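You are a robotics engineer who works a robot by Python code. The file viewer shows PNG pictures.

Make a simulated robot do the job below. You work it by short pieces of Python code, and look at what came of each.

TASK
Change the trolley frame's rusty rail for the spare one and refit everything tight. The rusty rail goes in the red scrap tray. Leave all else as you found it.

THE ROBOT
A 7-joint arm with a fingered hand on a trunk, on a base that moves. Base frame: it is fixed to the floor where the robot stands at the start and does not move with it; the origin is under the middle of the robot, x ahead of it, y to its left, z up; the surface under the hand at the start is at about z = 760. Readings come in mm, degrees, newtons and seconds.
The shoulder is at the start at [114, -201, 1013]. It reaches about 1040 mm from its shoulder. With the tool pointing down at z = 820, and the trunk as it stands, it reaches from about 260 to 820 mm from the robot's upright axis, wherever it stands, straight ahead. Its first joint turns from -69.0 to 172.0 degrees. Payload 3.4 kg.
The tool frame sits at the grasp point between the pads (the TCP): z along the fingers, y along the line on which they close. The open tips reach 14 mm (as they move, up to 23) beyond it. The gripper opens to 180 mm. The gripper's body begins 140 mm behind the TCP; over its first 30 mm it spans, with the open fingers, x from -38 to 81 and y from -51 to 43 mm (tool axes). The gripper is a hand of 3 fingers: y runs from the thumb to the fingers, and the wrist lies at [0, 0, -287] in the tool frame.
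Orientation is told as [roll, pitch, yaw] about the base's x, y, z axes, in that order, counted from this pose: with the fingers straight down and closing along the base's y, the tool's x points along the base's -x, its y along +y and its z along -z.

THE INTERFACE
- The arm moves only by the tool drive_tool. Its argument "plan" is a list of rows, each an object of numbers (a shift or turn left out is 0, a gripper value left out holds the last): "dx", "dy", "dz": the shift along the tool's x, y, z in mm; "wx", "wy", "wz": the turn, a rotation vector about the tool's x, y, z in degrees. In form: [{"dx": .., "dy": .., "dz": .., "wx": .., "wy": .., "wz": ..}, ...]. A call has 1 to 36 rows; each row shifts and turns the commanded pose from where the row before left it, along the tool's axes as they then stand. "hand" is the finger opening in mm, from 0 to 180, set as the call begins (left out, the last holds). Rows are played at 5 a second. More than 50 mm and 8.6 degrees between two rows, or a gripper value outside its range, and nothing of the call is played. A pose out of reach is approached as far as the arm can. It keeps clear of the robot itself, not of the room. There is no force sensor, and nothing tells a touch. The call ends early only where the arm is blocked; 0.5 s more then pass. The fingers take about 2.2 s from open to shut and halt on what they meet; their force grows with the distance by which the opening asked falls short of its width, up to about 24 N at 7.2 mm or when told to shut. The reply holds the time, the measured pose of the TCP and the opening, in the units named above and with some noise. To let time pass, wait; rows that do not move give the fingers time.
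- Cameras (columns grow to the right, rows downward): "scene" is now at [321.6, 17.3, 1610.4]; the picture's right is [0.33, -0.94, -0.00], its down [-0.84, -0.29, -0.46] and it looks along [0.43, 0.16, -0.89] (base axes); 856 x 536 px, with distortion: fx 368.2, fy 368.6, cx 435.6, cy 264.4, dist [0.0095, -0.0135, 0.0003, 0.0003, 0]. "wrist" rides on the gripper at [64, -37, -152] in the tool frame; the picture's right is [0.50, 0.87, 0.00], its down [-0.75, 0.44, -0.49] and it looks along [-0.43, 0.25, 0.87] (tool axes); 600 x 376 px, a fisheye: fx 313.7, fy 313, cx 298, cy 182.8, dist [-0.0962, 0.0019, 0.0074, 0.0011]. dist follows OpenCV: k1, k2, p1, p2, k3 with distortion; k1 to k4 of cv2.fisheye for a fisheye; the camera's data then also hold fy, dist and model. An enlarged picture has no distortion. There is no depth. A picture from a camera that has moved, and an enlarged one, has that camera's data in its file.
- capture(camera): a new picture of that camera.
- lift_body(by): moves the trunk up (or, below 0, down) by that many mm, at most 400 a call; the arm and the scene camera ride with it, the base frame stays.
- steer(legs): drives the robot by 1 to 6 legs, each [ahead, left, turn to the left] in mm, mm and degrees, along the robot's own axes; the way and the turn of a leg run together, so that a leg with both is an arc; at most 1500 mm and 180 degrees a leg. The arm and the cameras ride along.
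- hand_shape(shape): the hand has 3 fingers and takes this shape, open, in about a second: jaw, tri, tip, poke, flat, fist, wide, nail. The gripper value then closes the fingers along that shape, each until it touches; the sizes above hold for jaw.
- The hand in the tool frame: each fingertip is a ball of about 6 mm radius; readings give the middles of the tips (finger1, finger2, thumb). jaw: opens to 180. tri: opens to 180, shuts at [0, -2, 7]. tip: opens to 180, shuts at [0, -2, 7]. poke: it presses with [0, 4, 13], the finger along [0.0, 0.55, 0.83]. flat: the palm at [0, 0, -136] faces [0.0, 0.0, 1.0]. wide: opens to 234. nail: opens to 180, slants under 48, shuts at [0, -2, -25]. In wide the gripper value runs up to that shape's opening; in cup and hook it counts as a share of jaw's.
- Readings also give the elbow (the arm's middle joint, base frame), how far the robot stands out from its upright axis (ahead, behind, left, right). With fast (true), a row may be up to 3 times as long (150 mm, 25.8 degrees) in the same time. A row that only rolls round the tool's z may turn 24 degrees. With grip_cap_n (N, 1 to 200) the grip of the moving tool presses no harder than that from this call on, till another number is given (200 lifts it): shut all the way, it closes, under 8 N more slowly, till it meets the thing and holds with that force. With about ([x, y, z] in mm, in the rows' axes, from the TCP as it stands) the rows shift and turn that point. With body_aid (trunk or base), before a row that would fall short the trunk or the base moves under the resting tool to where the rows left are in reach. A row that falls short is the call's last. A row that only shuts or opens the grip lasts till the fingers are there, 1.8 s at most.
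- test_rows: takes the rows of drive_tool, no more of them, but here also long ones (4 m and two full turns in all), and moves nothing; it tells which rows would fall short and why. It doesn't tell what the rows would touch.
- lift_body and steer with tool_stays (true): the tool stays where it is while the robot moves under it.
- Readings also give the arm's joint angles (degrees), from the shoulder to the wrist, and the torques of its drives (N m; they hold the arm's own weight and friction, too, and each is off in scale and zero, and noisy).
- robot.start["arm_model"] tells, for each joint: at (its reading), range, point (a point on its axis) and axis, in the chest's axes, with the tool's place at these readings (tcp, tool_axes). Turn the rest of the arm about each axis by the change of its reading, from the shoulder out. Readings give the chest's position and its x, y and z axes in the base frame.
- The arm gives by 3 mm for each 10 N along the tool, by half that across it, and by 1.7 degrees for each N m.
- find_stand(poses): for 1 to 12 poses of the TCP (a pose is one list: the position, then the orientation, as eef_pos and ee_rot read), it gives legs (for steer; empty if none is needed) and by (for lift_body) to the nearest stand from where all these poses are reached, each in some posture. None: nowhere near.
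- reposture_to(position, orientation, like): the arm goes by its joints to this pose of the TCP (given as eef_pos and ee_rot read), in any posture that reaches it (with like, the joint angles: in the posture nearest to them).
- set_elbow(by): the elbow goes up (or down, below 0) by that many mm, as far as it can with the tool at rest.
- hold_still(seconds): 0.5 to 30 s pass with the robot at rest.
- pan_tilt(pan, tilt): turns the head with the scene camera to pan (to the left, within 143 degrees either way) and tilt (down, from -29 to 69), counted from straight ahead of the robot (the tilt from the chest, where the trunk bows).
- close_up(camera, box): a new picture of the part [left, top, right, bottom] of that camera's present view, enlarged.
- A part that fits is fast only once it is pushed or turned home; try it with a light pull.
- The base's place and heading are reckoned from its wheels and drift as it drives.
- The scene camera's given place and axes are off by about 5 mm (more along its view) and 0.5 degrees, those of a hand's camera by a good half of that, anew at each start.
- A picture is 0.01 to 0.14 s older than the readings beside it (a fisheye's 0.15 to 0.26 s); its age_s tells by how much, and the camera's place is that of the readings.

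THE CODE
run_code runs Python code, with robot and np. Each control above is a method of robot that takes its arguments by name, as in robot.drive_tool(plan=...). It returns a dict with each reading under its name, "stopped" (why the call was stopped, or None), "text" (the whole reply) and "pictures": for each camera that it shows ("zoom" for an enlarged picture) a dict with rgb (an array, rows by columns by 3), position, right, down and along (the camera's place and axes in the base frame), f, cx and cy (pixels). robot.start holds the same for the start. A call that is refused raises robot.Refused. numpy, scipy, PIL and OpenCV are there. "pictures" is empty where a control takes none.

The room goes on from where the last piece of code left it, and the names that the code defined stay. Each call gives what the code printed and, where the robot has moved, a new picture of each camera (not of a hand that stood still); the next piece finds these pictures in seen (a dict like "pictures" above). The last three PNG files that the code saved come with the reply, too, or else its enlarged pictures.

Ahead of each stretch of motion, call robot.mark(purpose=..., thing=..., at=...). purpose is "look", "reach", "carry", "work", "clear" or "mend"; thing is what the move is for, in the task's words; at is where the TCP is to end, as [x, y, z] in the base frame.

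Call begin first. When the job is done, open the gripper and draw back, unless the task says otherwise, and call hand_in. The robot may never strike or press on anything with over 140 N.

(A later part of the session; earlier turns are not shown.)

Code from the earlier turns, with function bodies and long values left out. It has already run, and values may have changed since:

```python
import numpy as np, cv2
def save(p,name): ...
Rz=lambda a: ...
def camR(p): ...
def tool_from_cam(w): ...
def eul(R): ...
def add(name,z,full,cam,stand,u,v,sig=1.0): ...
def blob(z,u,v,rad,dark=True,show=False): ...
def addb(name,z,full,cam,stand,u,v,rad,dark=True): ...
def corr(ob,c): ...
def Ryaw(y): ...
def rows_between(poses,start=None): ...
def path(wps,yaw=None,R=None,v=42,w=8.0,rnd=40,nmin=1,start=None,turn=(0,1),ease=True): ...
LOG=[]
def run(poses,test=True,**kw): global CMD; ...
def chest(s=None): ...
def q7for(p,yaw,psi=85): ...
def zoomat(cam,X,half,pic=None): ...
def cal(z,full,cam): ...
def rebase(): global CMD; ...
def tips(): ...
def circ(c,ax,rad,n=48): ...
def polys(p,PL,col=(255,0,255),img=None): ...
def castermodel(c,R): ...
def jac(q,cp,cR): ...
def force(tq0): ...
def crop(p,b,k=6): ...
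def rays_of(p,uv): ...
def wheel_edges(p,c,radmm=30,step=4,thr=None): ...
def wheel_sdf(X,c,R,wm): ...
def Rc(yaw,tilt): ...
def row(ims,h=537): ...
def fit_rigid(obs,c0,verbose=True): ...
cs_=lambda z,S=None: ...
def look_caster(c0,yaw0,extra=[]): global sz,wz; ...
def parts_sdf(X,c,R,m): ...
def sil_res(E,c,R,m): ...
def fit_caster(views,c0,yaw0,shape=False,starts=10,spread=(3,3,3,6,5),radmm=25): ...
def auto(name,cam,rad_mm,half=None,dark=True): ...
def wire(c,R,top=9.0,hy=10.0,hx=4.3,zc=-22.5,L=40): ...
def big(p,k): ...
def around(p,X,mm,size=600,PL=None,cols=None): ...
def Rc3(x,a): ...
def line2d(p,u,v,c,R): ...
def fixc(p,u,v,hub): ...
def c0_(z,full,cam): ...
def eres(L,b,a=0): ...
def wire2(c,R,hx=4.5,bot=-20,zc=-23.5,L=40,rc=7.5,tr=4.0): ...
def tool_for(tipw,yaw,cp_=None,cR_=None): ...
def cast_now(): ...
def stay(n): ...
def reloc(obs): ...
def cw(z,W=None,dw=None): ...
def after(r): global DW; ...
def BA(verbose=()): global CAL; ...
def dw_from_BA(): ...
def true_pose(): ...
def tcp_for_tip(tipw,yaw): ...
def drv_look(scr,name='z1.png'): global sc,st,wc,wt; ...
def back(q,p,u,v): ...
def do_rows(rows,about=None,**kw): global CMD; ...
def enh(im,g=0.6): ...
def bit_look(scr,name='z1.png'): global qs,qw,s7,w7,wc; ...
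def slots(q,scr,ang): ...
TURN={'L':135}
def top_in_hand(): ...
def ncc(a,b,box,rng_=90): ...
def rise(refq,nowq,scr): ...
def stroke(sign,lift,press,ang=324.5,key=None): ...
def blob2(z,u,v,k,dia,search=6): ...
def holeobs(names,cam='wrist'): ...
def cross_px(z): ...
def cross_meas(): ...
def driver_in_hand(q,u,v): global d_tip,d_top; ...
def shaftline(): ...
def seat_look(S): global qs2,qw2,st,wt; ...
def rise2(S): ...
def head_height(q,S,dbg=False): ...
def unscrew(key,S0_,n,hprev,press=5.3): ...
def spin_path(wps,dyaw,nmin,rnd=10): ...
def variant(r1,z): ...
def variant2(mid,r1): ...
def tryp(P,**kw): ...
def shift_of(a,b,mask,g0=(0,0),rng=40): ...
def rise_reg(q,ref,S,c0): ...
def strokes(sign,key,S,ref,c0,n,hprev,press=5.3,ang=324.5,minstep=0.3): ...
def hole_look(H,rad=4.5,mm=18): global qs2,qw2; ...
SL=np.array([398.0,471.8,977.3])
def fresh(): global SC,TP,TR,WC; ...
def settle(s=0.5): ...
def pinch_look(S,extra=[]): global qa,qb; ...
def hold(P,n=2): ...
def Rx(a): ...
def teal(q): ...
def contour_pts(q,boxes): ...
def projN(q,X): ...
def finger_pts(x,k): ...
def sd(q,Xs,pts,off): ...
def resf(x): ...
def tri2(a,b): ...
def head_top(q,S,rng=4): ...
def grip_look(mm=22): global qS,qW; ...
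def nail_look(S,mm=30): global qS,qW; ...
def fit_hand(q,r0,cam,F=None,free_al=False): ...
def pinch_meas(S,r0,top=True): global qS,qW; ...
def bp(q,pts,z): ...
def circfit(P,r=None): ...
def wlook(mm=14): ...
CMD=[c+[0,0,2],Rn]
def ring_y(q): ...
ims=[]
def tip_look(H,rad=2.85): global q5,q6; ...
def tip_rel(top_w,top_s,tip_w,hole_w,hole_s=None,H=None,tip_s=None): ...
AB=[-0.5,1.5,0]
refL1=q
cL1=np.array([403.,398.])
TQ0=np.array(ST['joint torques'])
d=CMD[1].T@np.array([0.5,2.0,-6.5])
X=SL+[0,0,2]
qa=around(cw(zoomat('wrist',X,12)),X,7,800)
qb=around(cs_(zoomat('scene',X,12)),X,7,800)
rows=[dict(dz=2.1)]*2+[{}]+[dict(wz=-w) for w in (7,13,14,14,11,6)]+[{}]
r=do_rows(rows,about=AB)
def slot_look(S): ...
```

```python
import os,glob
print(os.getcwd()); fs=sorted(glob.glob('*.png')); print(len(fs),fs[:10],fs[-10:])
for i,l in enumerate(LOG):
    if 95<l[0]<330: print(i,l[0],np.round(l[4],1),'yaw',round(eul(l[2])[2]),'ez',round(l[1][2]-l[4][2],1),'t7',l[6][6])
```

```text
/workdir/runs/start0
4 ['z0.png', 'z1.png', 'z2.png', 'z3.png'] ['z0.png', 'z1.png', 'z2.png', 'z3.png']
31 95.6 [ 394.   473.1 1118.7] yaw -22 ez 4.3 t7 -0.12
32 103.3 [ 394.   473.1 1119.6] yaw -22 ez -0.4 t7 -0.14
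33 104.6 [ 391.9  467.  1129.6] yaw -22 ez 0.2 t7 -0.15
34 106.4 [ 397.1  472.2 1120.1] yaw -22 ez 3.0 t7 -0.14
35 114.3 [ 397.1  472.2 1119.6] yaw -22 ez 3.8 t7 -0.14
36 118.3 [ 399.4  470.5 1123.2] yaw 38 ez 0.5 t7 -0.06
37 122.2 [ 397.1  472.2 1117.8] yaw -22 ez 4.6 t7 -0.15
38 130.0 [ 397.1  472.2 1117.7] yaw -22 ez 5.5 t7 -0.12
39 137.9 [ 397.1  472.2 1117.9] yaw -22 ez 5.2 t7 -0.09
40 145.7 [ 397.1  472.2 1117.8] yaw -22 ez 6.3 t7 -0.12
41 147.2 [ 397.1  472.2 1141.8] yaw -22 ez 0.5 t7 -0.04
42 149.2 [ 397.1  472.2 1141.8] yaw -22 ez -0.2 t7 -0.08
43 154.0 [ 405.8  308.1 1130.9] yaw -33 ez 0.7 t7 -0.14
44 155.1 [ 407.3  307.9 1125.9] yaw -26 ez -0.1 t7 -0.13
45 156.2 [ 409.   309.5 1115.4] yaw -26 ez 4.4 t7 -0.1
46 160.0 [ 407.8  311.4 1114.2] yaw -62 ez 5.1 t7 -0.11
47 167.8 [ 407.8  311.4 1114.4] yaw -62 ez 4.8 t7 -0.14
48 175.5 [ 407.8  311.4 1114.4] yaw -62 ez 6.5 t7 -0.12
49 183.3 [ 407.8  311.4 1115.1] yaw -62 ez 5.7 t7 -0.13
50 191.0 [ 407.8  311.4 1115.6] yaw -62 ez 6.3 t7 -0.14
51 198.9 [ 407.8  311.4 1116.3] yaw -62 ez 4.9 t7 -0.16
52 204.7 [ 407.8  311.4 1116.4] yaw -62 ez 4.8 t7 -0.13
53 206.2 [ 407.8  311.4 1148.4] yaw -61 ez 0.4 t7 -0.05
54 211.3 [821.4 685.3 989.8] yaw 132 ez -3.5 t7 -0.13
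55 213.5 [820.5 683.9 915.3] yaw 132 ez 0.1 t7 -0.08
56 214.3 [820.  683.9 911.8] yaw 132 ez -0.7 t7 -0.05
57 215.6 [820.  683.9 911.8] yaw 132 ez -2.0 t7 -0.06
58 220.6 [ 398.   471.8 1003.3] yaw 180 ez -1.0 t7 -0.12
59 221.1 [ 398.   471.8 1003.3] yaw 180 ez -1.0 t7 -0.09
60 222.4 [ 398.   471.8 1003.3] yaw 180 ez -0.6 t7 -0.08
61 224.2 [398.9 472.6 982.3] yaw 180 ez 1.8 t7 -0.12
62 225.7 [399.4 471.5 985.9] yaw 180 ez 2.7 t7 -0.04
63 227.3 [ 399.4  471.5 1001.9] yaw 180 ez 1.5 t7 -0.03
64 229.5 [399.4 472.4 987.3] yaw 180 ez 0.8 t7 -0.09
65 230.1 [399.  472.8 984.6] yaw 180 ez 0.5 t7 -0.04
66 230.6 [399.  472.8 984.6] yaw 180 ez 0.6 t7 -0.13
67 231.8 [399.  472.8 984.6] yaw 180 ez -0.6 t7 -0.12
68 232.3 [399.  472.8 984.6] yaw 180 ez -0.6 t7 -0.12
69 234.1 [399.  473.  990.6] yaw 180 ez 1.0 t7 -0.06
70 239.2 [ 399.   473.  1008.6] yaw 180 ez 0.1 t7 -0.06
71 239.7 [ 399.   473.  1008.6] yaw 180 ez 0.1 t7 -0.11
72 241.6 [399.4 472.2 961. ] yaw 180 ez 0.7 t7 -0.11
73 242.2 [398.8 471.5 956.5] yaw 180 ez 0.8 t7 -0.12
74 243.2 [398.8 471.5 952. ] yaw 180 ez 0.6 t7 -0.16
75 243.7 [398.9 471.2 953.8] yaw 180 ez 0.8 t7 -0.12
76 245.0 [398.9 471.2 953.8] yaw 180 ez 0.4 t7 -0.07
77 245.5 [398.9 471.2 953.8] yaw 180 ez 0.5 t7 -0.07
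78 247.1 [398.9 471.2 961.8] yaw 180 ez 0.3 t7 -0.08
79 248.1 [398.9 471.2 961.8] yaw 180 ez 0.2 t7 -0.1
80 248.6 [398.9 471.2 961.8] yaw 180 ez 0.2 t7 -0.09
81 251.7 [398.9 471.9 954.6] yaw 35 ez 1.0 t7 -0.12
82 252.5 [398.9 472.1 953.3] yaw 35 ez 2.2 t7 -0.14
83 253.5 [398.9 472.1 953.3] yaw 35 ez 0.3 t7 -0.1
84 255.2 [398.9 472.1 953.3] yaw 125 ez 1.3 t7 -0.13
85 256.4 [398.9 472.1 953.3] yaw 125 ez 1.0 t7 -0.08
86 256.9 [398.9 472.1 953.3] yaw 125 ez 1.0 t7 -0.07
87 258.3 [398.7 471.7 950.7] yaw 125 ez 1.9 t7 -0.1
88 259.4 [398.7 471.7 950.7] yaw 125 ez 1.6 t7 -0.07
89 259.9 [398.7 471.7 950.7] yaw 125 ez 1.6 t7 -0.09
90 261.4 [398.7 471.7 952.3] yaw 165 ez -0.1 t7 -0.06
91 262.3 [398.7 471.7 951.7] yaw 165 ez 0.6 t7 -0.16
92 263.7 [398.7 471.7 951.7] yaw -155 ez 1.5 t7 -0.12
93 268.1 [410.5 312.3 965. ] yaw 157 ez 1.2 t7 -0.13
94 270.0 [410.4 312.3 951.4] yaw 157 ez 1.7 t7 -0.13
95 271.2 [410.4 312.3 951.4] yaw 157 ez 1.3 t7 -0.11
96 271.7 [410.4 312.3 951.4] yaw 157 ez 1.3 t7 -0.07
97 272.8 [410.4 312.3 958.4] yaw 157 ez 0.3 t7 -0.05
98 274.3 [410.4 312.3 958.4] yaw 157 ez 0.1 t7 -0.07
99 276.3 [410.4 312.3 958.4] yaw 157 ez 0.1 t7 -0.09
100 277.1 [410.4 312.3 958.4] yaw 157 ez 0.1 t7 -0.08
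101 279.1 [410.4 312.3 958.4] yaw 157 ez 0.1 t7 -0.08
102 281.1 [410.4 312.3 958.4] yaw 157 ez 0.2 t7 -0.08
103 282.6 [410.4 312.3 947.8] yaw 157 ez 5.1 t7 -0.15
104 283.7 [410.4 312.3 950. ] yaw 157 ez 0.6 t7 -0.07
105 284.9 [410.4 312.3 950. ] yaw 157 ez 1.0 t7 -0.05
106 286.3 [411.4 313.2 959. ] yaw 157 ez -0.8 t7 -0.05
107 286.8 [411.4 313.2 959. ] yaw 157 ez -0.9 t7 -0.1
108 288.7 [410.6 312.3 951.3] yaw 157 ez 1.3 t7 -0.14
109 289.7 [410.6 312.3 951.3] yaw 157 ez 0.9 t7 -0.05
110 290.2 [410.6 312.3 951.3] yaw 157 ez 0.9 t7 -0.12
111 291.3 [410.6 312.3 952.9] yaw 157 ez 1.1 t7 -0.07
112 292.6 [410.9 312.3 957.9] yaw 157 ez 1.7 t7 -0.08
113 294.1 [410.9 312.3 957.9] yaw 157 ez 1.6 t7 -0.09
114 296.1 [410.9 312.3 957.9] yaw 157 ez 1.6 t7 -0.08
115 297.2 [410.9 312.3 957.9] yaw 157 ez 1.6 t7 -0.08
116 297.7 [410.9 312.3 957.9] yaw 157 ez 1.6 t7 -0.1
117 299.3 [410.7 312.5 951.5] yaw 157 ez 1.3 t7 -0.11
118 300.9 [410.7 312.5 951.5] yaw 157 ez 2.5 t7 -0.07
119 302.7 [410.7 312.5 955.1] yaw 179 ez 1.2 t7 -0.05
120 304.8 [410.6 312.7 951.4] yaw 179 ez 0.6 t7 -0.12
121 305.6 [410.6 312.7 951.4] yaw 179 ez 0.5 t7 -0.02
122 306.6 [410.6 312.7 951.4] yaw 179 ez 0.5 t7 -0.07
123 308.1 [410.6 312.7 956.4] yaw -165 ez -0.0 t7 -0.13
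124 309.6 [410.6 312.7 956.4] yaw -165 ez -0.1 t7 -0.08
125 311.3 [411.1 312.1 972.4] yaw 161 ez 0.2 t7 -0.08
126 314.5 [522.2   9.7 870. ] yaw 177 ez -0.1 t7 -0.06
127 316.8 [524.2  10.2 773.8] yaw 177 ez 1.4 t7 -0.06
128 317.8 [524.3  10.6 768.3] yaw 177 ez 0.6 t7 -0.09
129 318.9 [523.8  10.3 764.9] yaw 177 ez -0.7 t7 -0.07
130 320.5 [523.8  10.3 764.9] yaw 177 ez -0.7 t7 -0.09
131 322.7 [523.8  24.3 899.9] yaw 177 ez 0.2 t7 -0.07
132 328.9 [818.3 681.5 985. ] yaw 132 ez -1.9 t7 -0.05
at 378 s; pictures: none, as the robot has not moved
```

```python
def kind(v):
    if isinstance(v,dict) and 'rgb' in v: return 'pic%s pos%s'%(v['rgb'].shape,np.round(v['position']).astype(int))
    if isinstance(v,np.ndarray) and v.ndim==3: return 'arr%s'%(v.shape,)
    if isinstance(v,(list,tuple)) and len(v) and (kind(v[0])): return 'list%d of '%len(v)+kind(v[0])
    if isinstance(v,dict) and len(v) and kind(list(v.values())[0]): return 'dict '+str(list(v.keys()))[:300]
for k,v in list(globals().items()):
    try:
        s=kind(v)
        if s: print(k,s)
    except Exception as e: pass
```

```text
seen dict ['scene', 'wrist']
z1 pic(537, 856, 3) pos[ 322   17 1610]
z2 pic(600, 600, 3) pos[ 465  441 1106]
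z3 pic(537, 856, 3) pos[ 322   17 1610]
w1 pic(600, 600, 3) pos[ 371  -34 1319]
w2 pic(600, 600, 3) pos[ 371  -34 1319]
S0 pic(536, 856, 3) pos[ 322   17 1610]
W0 pic(376, 600, 3) pos[ 371  -34 1319]
sF pic(537, 856, 3) pos[ 322   17 1610]
sH pic(537, 856, 3) pos[ 322   17 1610]
sT pic(537, 856, 3) pos[ 322   17 1610]
sA pic(537, 856, 3) pos[ 322   17 1610]
sB pic(537, 856, 3) pos[ 322   17 1610]
sC pic(537, 856, 3) pos[ 322   17 1610]
wH pic(600, 600, 3) pos[ 371  -34 1319]
wR pic(600, 600, 3) pos[ 371  -34 1319]
q pic(800, 800, 3) pos[ 108  562 1895]
S1 pic(536, 856, 3) pos[  85   16 1831]
s1F pic(537, 856, 3) pos[  85   16 1831]
s1H pic(537, 856, 3) pos[  85   16 1831]
s1B pic(537, 856, 3) pos[  85   16 1831]
ims list4 of arr(480, 480, 3)
s1A pic(537, 856, 3) pos[  85   16 1831]
s1Bc pic(537, 856, 3) pos[  85   16 1831]
s1C pic(537, 856, 3) pos[  85   16 1831]
s1D pic(537, 856, 3) pos[  85   16 1831]
s1T pic(537, 856, 3) pos[  85   16 1831]
s1S pic(537, 856, 3) pos[  85   16 1831]
S2 pic(536, 856, 3) pos[ 141  579 1831]
W2 pic(376, 600, 3) pos[ 412  687 1320]
w2T pic(600, 600, 3) pos[ 412  687 1320]
w2G pic(600, 600, 3) pos[ 412  687 1320]
s2T pic(537, 856, 3) pos[ 141  579 1831]
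s2A pic(537, 856, 3) pos[ 141  579 1831]
s2D pic(537, 856, 3) pos[ 141  579 1831]
s2R pic(537, 856, 3) pos[ 141  579 1831]
s2S pic(537, 856, 3) pos[ 141  579 1831]
w pic(376, 600, 3) pos[ 323  461 1294]
z pic(600, 600, 3) pos[ 463  492 1158]
WC pic(376, 600, 3) pos[ 324  460 1274]
SC pic(536, 856, 3) pos[ 106  564 1903]
W3 pic(376, 600, 3) pos[ 440  438 1226]
S3 pic(536, 856, 3) pos[ 140  574 1833]
w3 pic(600, 600, 3) pos[ 440  438 1226]
w3f pic(600, 600, 3) pos[ 440  438 1226]
w3t pic(600, 600, 3) pos[ 440  438 1226]
s3R pic(537, 856, 3) pos[ 140  574 1833]
s3L pic(537, 856, 3) pos[ 140  574 1833]
s3C pic(537, 856, 3) pos[ 140  574 1833]
s3S pic(537, 856, 3) pos[ 140  574 1833]
W4 pic(376, 600, 3) pos[ 433  434 1153]
w4 pic(600, 600, 3) pos[ 433  434 1153]
s4 pic(537, 856, 3) pos[ 140  574 1832]
w4s pic(600, 600, 3) pos[ 433  434 1153]
w5 pic(600, 600, 3) pos[ 432  434 1150]
s5 pic(537, 856, 3) pos[ 140  572 1832]
W5 pic(376, 600, 3) pos[ 432  434 1150]
w6 pic(600, 600, 3) pos[ 433  433 1157]
s6 pic(537, 856, 3) pos[ 142  571 1832]
W6 pic(376, 600, 3) pos[ 433  433 1157]
S6 pic(536, 856, 3) pos[ 142  571 1832]
w6s pic(600, 600, 3) pos[ 433  433 1157]
s6R pic(537, 856, 3) pos[ 142  571 1832]
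A arr(900, 900, 3)
B arr(600, 600, 3)
s6S pic(537, 856, 3) pos[ 142  571 1832]
s6C pic(537, 856, 3) pos[ 142  571 1832]
s6J pic(537, 856, 3) pos[ 142  571 1832]
w6f pic(600, 600, 3) pos[ 433  433 1157]
s6D pic(537, 856, 3) pos[ 142  571 1832]
wz pic(600, 600, 3) pos[666  53 966]
sz pic(537, 856, 3) pos[ 142  571 1827]
ws pic(600, 600, 3) pos[ 432  429 1161]
sR pic(537, 856, 3) pos[ 141  572 1828]
w8 pic(600, 600, 3) pos[ 430  429 1195]
s8 pic(537, 856, 3) pos[ 140  574 1832]
w9 pic(600, 600, 3) pos[ 657  156 1003]
s9 pic(537, 856, 3) pos[ 142  571 1828]
W9 pic(376, 600, 3) pos[ 657  156 1003]
S9 pic(536, 856, 3) pos[ 142  571 1828]
s9b pic(537, 856, 3) pos[ 142  571 1828]
w9b pic(600, 600, 3) pos[ 657  156 1003]
sRn pic(537, 856, 3) pos[ 142  571 1828]
sFR pic(537, 856, 3) pos[ 142  571 1828]
qa pic(800, 800, 3) pos[ 355  533 1277]
qb pic(800, 800, 3) pos[ 109  563 1892]
out list2 of arr(900, 900, 3)
im arr(920, 920, 3)
qA pic(600, 600, 3) pos[ 440  439 1228]
qB pic(600, 600, 3) pos[ 142  571 1819]
qC pic(600, 600, 3) pos[ 142  571 1819]
und list10 of list7 of pic(600, 600, 3) pos[ 440  439 1228]
cur list4 of list5 of pic(900, 900, 3) pos[ 656  157 1005]
sL pic(537, 856, 3) pos[ 142  571 1828]
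sLb pic(1074, 1712, 3) pos[ 142  571 1819]
q2 pic(640, 640, 3) pos[ 473  349 1106]
q3 pic(640, 640, 3) pos[ 459  364 1110]
sL2 pic(537, 856, 3) pos[ 141  572 1828]
S1c pic(536, 856, 3) pos[  92   26 1821]
S3c pic(536, 856, 3) pos[ 139  574 1823]
sY pic(537, 856, 3) pos[ 144  578 1830]
sYc pic(537, 856, 3) pos[ 143  571 1818]
w3tc pic(900, 900, 3) pos[ 440  439 1228]
wY pic(600, 600, 3) pos[ 889  658 1155]
wG pic(600, 600, 3) pos[ 891  691 1140]
wA pic(600, 600, 3) pos[ 891  691 1140]
wB pic(600, 600, 3) pos[ 891  691 1140]
KEEP list15 of pic(376, 600, 3) pos[ 891  691 1140]
wY0 pic(600, 600, 3) pos[ 888  655 1069]
a0 arr(600, 600, 3)
sY2 pic(537, 856, 3) pos[ 144  578 1830]
wt pic(600, 600, 3) pos[ 324  460 1274]
wg pic(600, 600, 3) pos[ 889  658 1155]
wc pic(600, 600, 3) pos[ 324  462 1276]
sc pic(537, 856, 3) pos[ 143  575 1827]
w4sc pic(600, 600, 3) pos[ 434  434 1155]
st pic(537, 856, 3) pos[ 106  564 1903]
wr pic(600, 600, 3) pos[ 323  461 1294]
qw pic(800, 800, 3) pos[ 345  349 1303]
qs pic(640, 640, 3) pos[ 142  575 1819]
st_prev pic(537, 856, 3) pos[ 142  575 1827]
S_prev pic(536, 856, 3) pos[ 142  575 1827]
w7 pic(600, 600, 3) pos[ 324  462 1276]
s7 pic(537, 856, 3) pos[ 142  576 1827]
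ref pic(800, 800, 3) pos[ 143  571 1820]
now pic(800, 800, 3) pos[ 142  575 1819]
g arr(537, 856, 3)
qw2 pic(800, 800, 3) pos[ 323  459 1276]
qs2 pic(800, 800, 3) pos[ 107  563 1894]
n1 pic(800, 800, 3) pos[ 142  573 1821]
n2 pic(800, 800, 3) pos[ 142  575 1818]
wk pic(600, 600, 3) pos[ 323  461 1294]
sk pic(537, 856, 3) pos[ 143  575 1828]
qk pic(600, 600, 3) pos[ 323  459 1296]
qr pic(800, 800, 3) pos[ 110  561 1896]
qsk pic(600, 600, 3) pos[ 143  574 1819]
refR pic(800, 800, 3) pos[ 143  574 1819]
st2 pic(537, 856, 3) pos[ 109  562 1904]
refT pic(800, 800, 3) pos[ 108  560 1895]
qL pic(800, 800, 3) pos[ 106  561 1895]
wl pic(600, 600, 3) pos[ 343  350 1273]
qwl pic(800, 800, 3) pos[ 341  348 1275]
qt pic(800, 800, 3) pos[ 345  349 1303]
zw pic(600, 600, 3) pos[ 465  441 1106]
qW pic(900, 900, 3) pos[586  45 918]
zs pic(537, 856, 3) pos[ 109  562 1904]
qS pic(900, 900, 3) pos[ 110  557 1894]
qn pic(800, 800, 3) pos[ 110  561 1896]
q_ pic(900, 900, 3) pos[ 466  442 1108]
q1 pic(640, 640, 3) pos[ 473  349 1106]
q4 pic(640, 640, 3) pos[ 459  364 1110]
q5 pic(900, 900, 3) pos[586  45 918]
qn2 pic(800, 800, 3) pos[ 109  559 1895]
q6 pic(900, 900, 3) pos[ 110  557 1894]
q7_ pic(640, 640, 3) pos[ 482  321 1112]
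qs_ list3 of pic(640, 640, 3) pos[ 482  321 1112]
refL1 pic(800, 800, 3) pos[ 108  562 1897]
refL2 pic(800, 800, 3) pos[ 108  562 1896]
qpre_w pic(800, 800, 3) pos[ 324  457 1276]
qpre_s pic(800, 800, 3) pos[ 108  562 1895]
qfree0_w pic(800, 800, 3) pos[ 328  457 1294]
qfree0_s pic(800, 800, 3) pos[ 110  561 1895]
qt0 pic(800, 800, 3) pos[ 110  561 1896]
at 378 s; pictures: none, as the robot has not moved
```

```python
names=['refT','qr','qn','qn2','qL','qfree0_s','qwl','qt']
ims_=[]
for n in names:
    a=cv2.resize(globals()[n]['rgb'],(480,480)); a=a.copy(); cv2.putText(a,n,(8,28),0,0.9,(255,255,0),2); ims_.append(a)
save(np.vstack([np.hstack(ims_[:4]),np.hstack(ims_[4:])]),'z1.png')
ims_=[]
for a in ims: ims_.append(a)
ims2=[cv2.resize(globals()[n]['rgb'],(480,480)) for n in ['q1','q2','q3','q4']]
save(np.vstack([np.hstack(ims_),np.hstack(ims2)]),'z2.png')
for i,l in enumerate(LOG):
    if i<32 and l[0]>55: print(i,l[0],np.round(l[4],1),'yaw',round(eul(l[2])[2]),'ez',round(l[1][2]-l[4][2],1),'t7',l[6][6])
```

```text
19 55.7 [ 816.3  680.8 1001. ] yaw 132 ez 2.3 t7 -0.07
20 60.8 [ 395.5  475.  1137.3] yaw 6 ez 0.9 t7 -0.14
21 62.5 [ 392.8  471.6 1124.3] yaw 6 ez -1.3 t7 -0.04
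22 64.6 [ 392.7  468.7 1120.3] yaw 46 ez 2.7 t7 -0.08
23 67.9 [ 394.4  473.5 1120.3] yaw -30 ez 1.5 t7 -0.09
24 72.0 [ 393.   470.9 1115.3] yaw 10 ez 6.1 t7 -0.15
25 73.1 [ 393.1  471.4 1115.3] yaw 4 ez 6.8 t7 -0.07
26 74.9 [ 393.   469.1 1115.3] yaw 34 ez 6.1 t7 -0.14
27 76.8 [ 399.4  466.4 1115.3] yaw 139 ez 6.4 t7 -0.13
28 79.4 [ 394.1  473.3 1115.3] yaw -25 ez 4.9 t7 -0.13
29 84.5 [ 393.3  468.4 1117.1] yaw 44 ez 4.1 t7 -0.14
30 87.8 [ 394.   473.1 1117.1] yaw -22 ez 5.0 t7 -0.13
31 95.6 [ 394.   473.1 1118.7] yaw -22 ez 4.3 t7 -0.12
at 378 s; pictures: z1.png, z2.png
```

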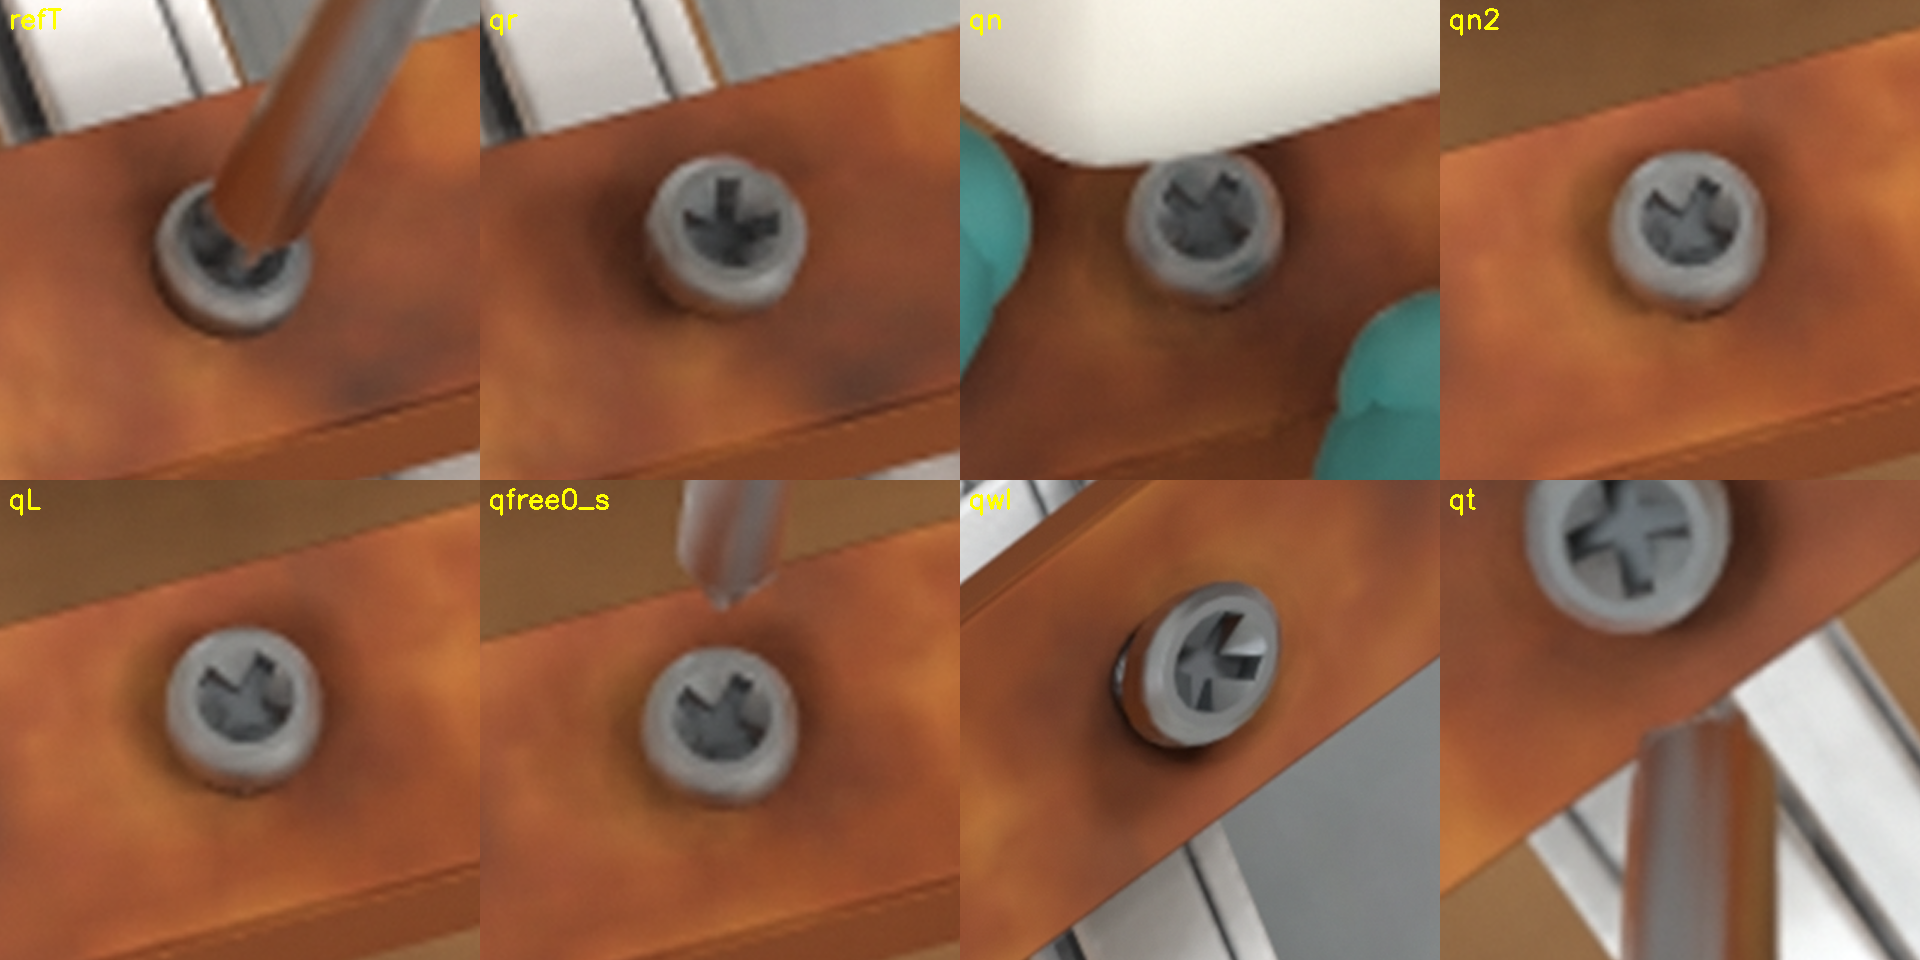

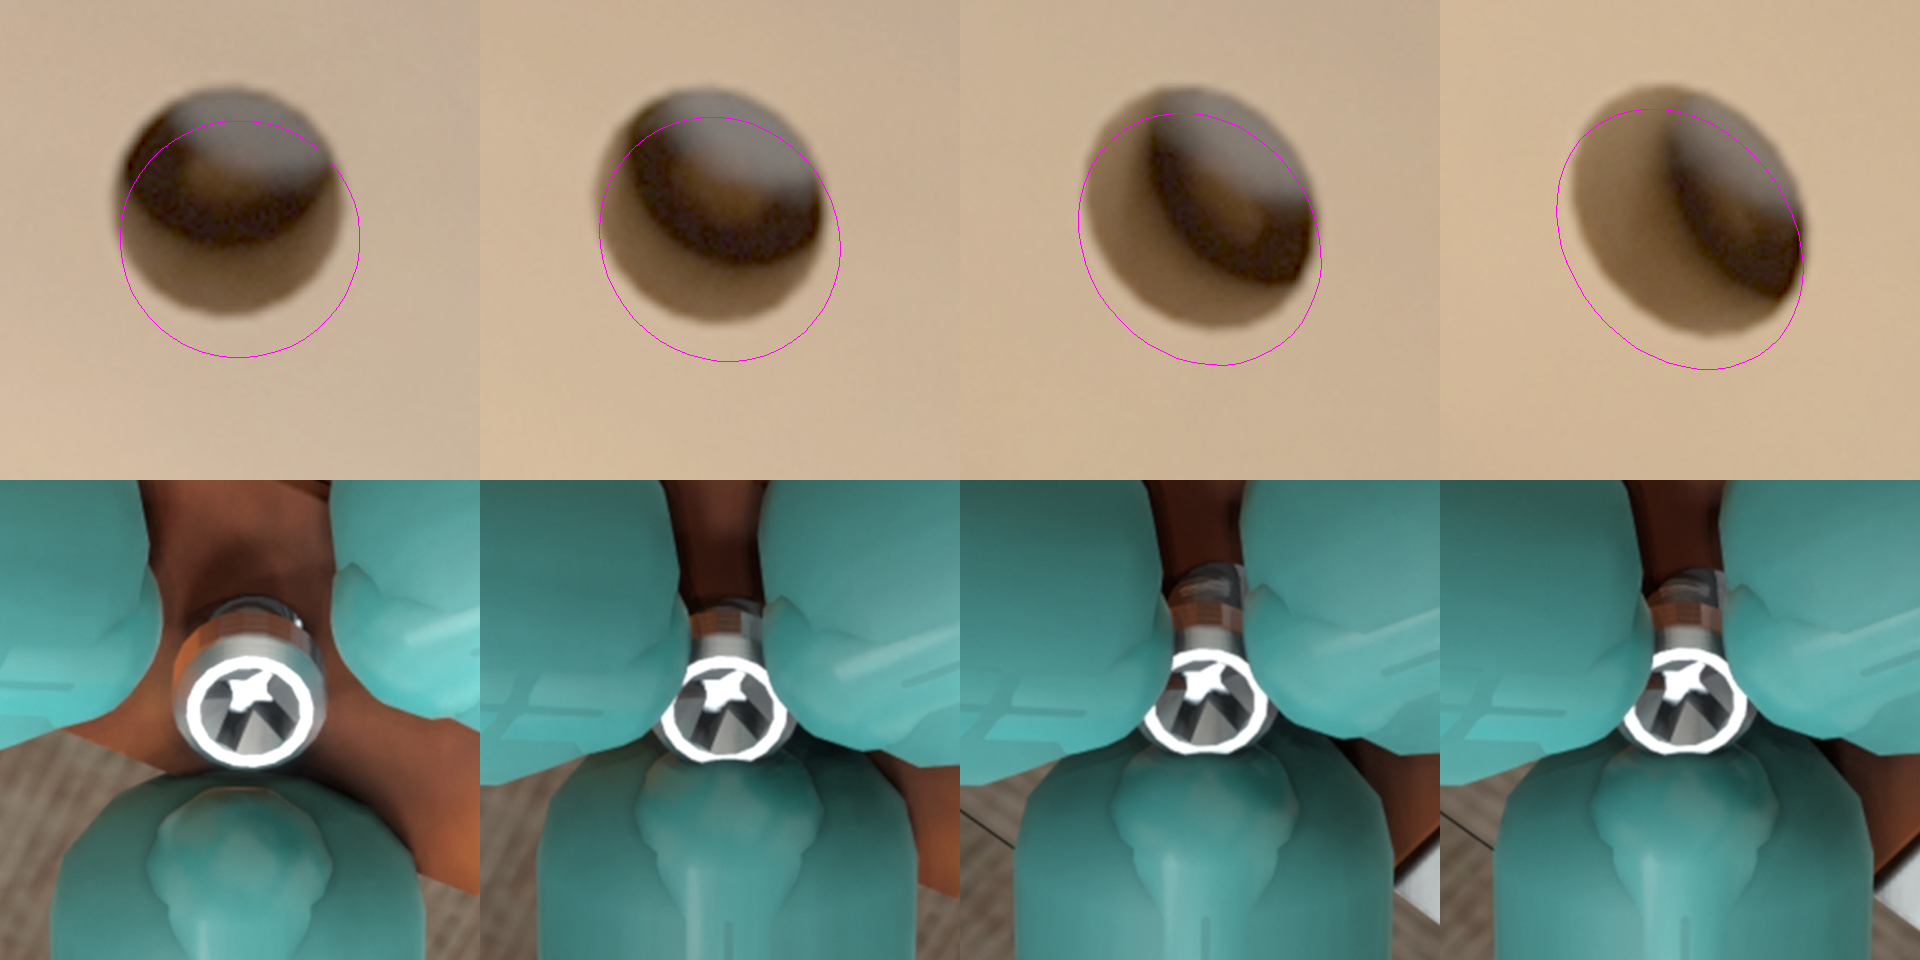

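```python
robot.mark(purpose='mend',thing='left screw',at=list(CMD[0]))
rows=[dict(wz=w) for w in (8,15,15,8)]+[{}]
r=do_rows(rows,about=AB); after(r)
slot_look(SL)
seat_look(SL); print(rise_reg(qs2,refL1,SL,cL1),force(TQ0),top_in_hand())
```

```text
t 380.0 stop None | tcp [ 397.37  469.24 1121.53] [  0.09  -0.24 -68.16] | read [394.8, 468.8, 1122.8] | err [-0.17 -1.96  9.44] [ 0.09 -0.24 -0.16] | w 28.5
   q [99.6, 71.5, -76.2, 135.7, -72.2, 103.5, -114.4] tq [6.64, -1.0, 0.54, 0.35, -0.76, -0.21, -0.11] tips [[13.8, 9.6, 6.3], [-14.9, 7.9, 6.0], [-0.1, -15.2, 4.5]] chest [60.4, 585.9, 1290.6]
(0.0, 0.0, array([ 7.2, -0.7])) [  0.5    0.01 -23.24] (array([ -0.46,   0.4 , -42.14]), np.float64(0.9343397840348512))
at 380 s; pictures: scene, wrist, z2.png, z1.png
```

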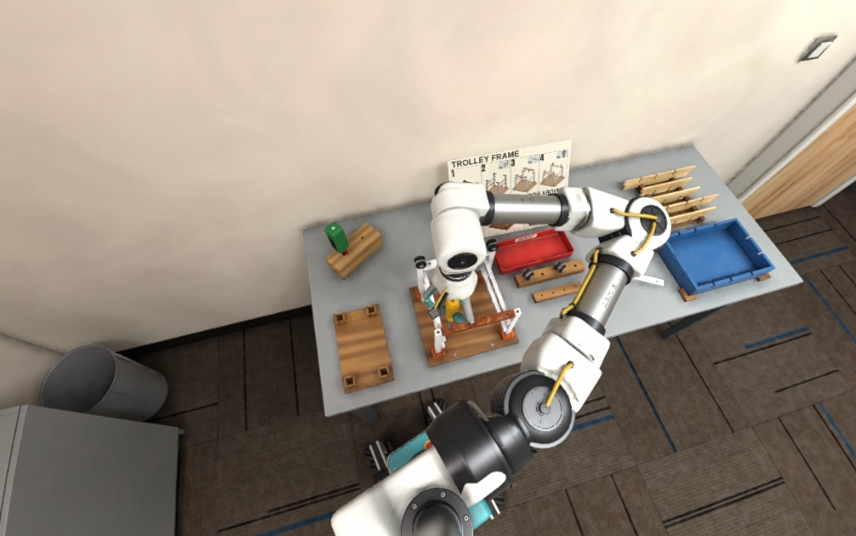

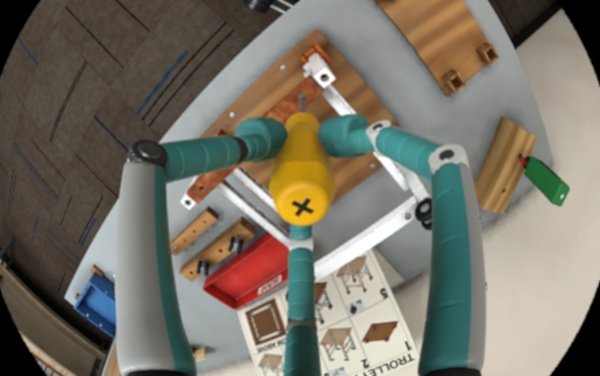

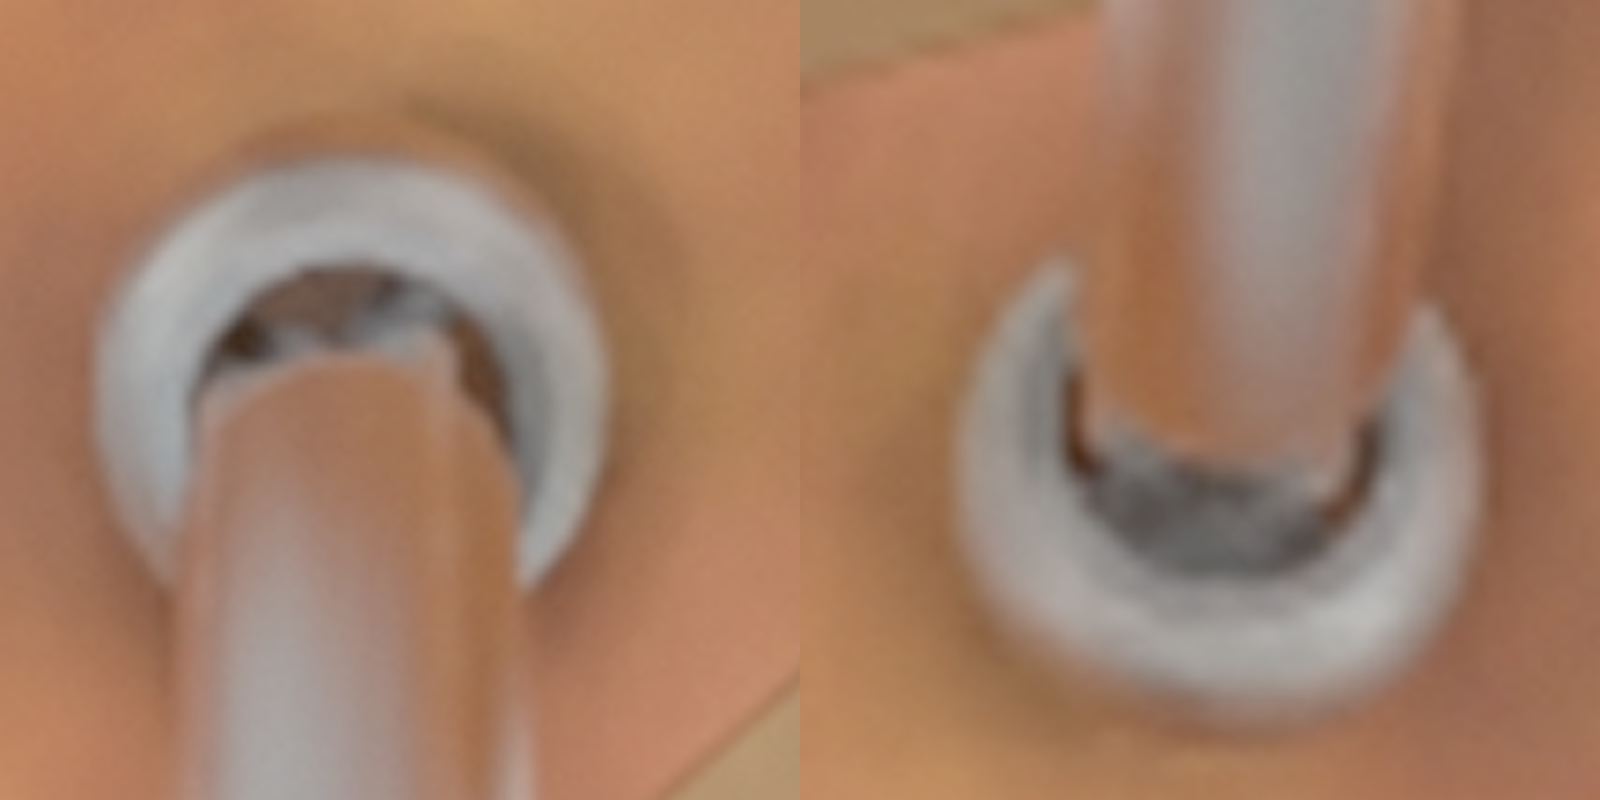

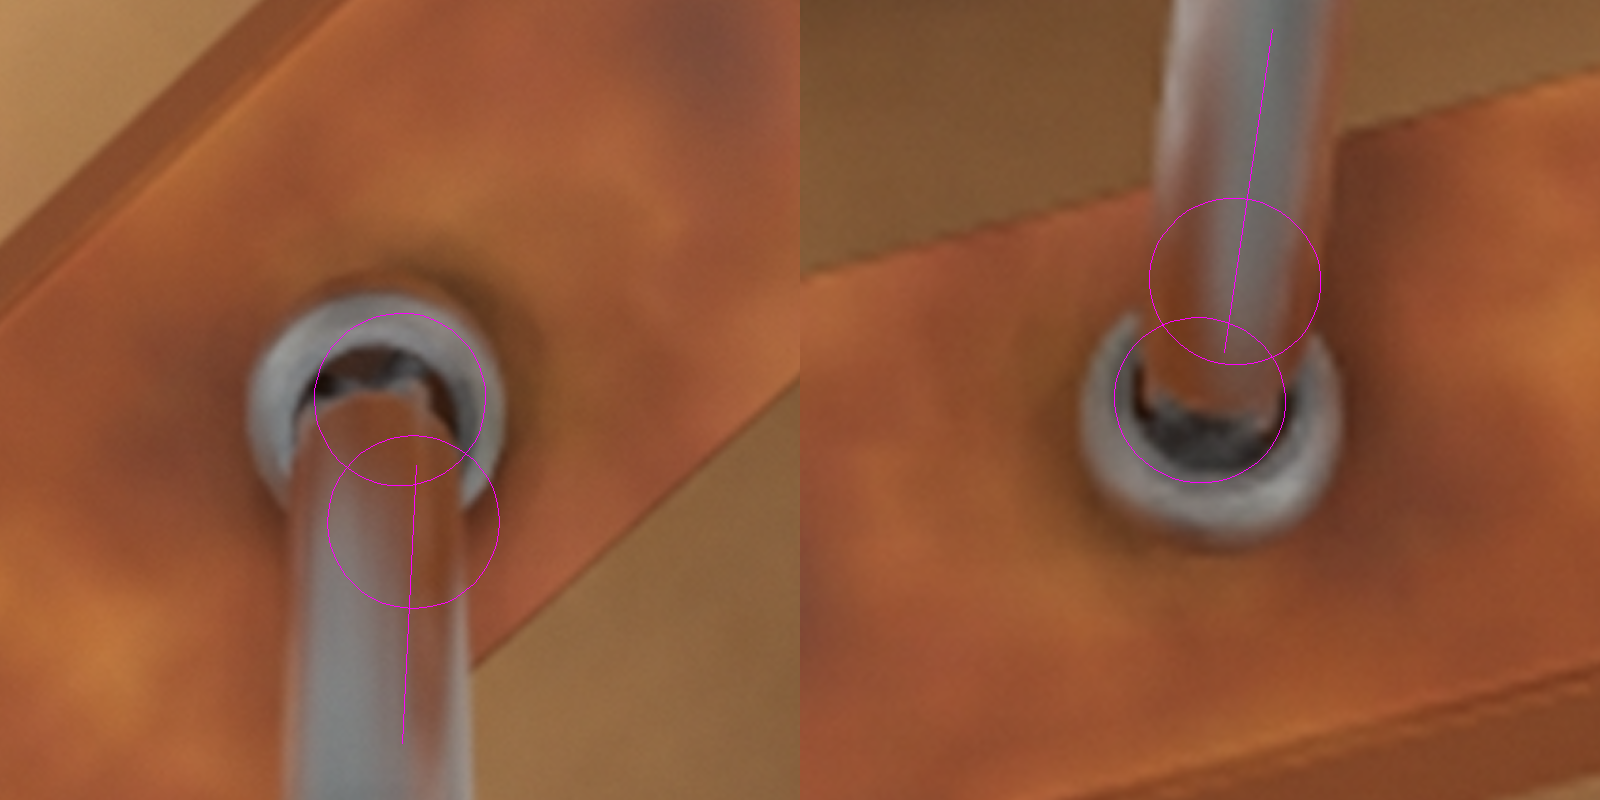

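```python
def seq_(ang,first=12,last=(12,6)):
    m=ang-first-sum(last); n=int(np.ceil(m/23.5)); return [first]+[m/n]*n+list(last)
def stroke2(sign,lift,press,back,fwd,key=None):
    rows=[dict(dz=-lift*.6),dict(dz=-lift*.4)]+[dict(wz=sign*w) for w in seq_(back)]+[dict(dz=press*.6),dict(dz=press*.4)]+[dict(wz=-sign*w) for w in seq_(fwd)[::-1]]
    r=do_rows(rows,about=AB); after(r)
    if key: TURN[key]+=sign*fwd
    print('force',force(TQ0),TURN); return r
AB=[0,1.0,0]
robot.mark(purpose='work',thing='left screw',at=list(CMD[0]))
r=stroke2(+1,9.2,9.2,278,294,'L')
slot_look(SL)
seat_look(SL); print(rise_reg(qs2,refL1,SL,cL1),force(TQ0),top_in_hand())
```

```text
t 387.2 stop None | tcp [ 396.77  470.28 1123.05] [  0.25  -0.08 -52.81] | read [394.9, 469.1, 1122.6] | err [-0.91 -0.68 10.96] [ 0.25 -0.08 -0.81] | w 28.4
   q [99.4, 71.5, -75.5, 135.7, -72.0, 103.7, -129.6] tq [6.81, -2.04, 1.0, 0.35, -0.64, -0.16, -0.14] tips [[13.3, 9.0, 5.7], [-16.4, 8.7, 6.1], [-0.3, -14.4, 5.2]] chest [59.8, 584.8, 1288.1]
force [  0.41  -0.02 -21.76] {'L': 3821.0, 'R': 2163.0}
(0.91, -0.11, array([ 0.9, -1.6])) [  0.41  -0.02 -21.76] (array([ -0.26,   0.6 , -42.68]), np.float64(2.239472723424535))
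at 387 s; pictures: scene, wrist, z2.png, z1.png
```

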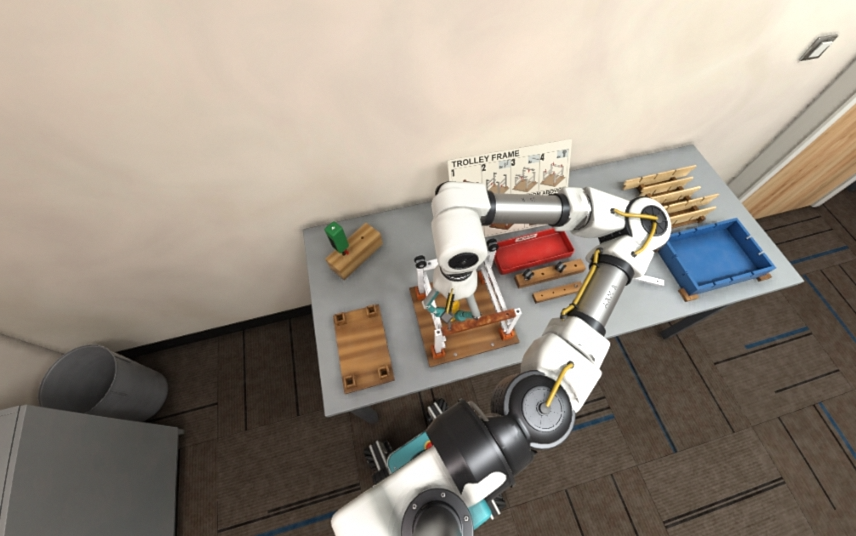

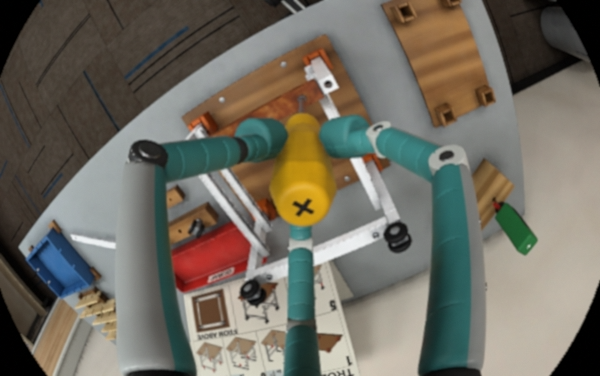

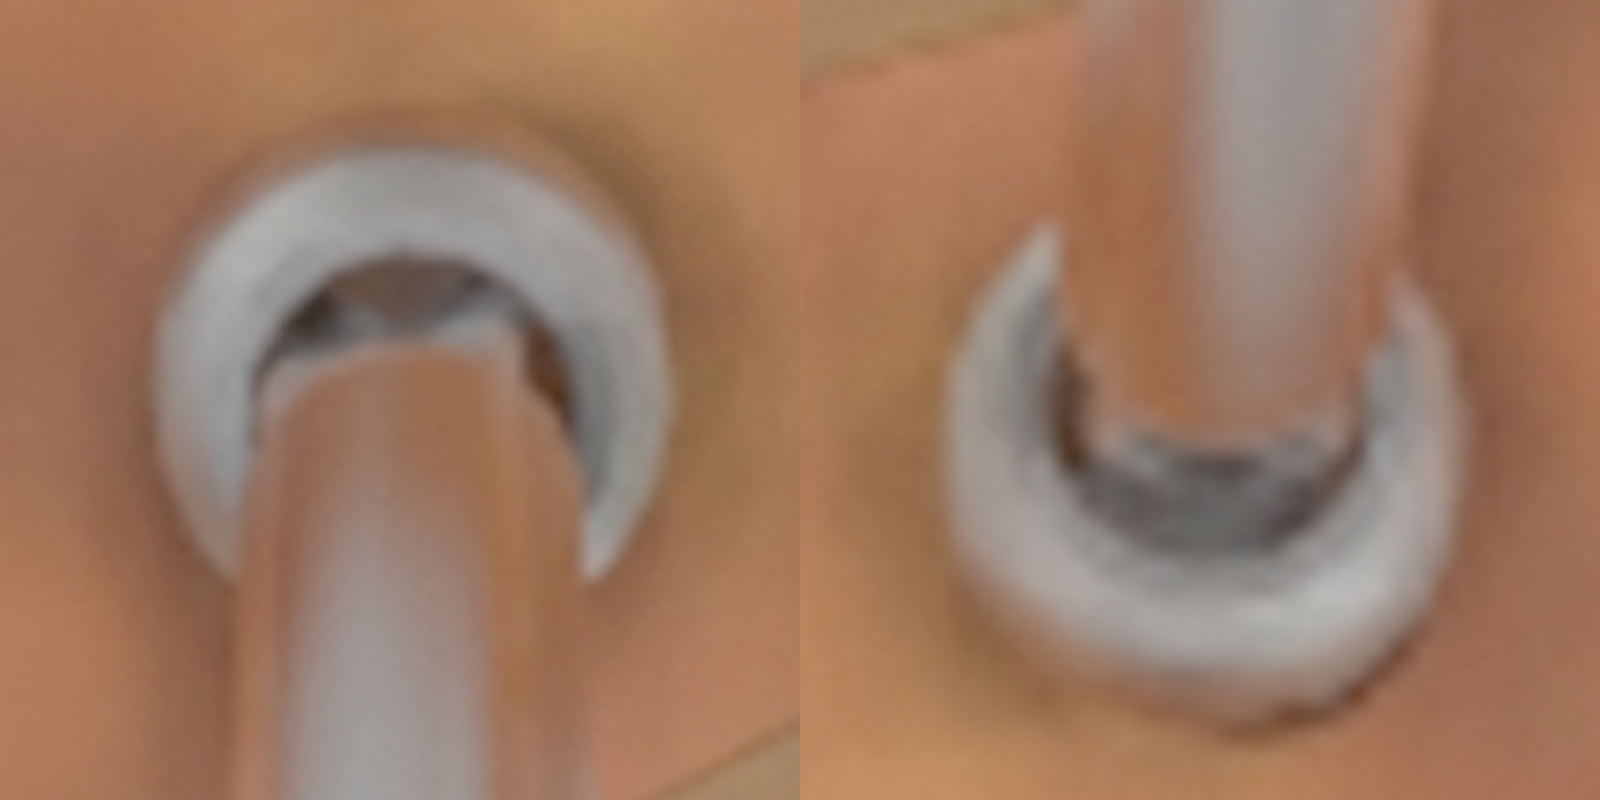

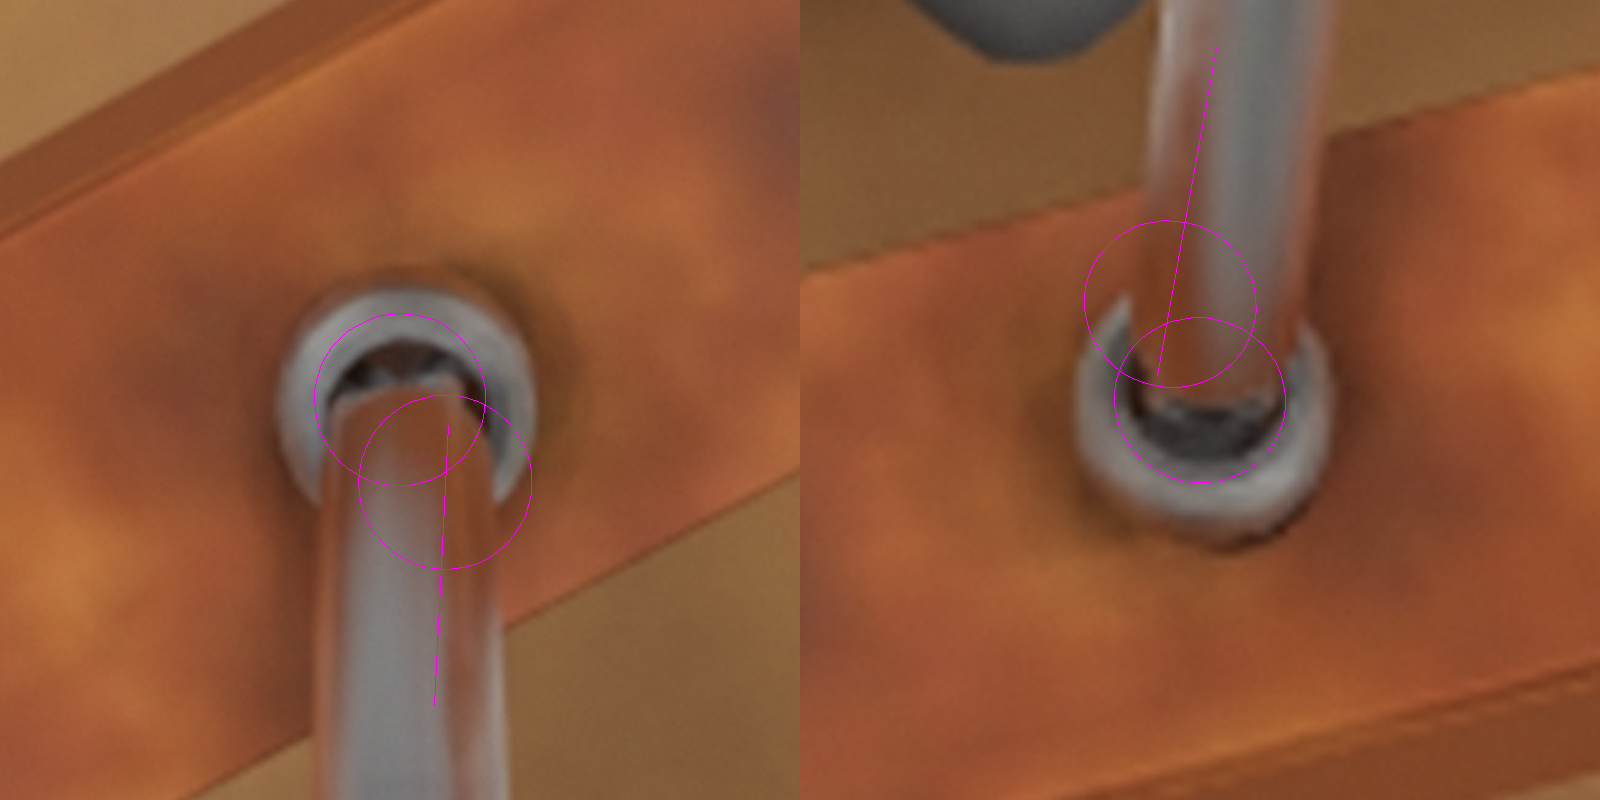

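```python
refL3=qs2
robot.mark(purpose='work',thing='left screw',at=list(CMD[0]))
r=stroke2(+1,9.2,9.2,294,324,'L')
slot_look(SL)
seat_look(SL); print(rise_reg(qs2,refL1,SL,cL1),force(TQ0),top_in_hand())
```

```text
t 394.7 stop None | tcp [ 395.79  471.7  1115.55] [ -0.49   1.04 -22.42] | read [392.9, 470.2, 1115.8] | err [-2.3   1.05  3.46] [-0.49  1.04 -0.42] | w 14.4
   q [97.7, 71.6, -75.5, 135.5, -72.2, 103.2, -160.3] tq [12.55, -0.2, 5.89, -2.63, -1.59, -0.01, -0.03] tips [[-20.0, 22.6, -2.0], [-11.5, -18.2, -0.6], [-0.5, 0.0, -1.5]] chest [60.6, 585.7, 1288.4]
force [ 7.14 -0.97 -5.5 ] {'L': 4145.0, 'R': 2163.0}
(0.23, -0.02, array([-9.8,  1.7])) [ 7.14 -0.97 -5.5 ] (array([-1164.74,   956.09,  3064.39]), np.float64(-29.573322867062473))
at 395 s; pictures: scene, wrist, z2.png, z1.png
```

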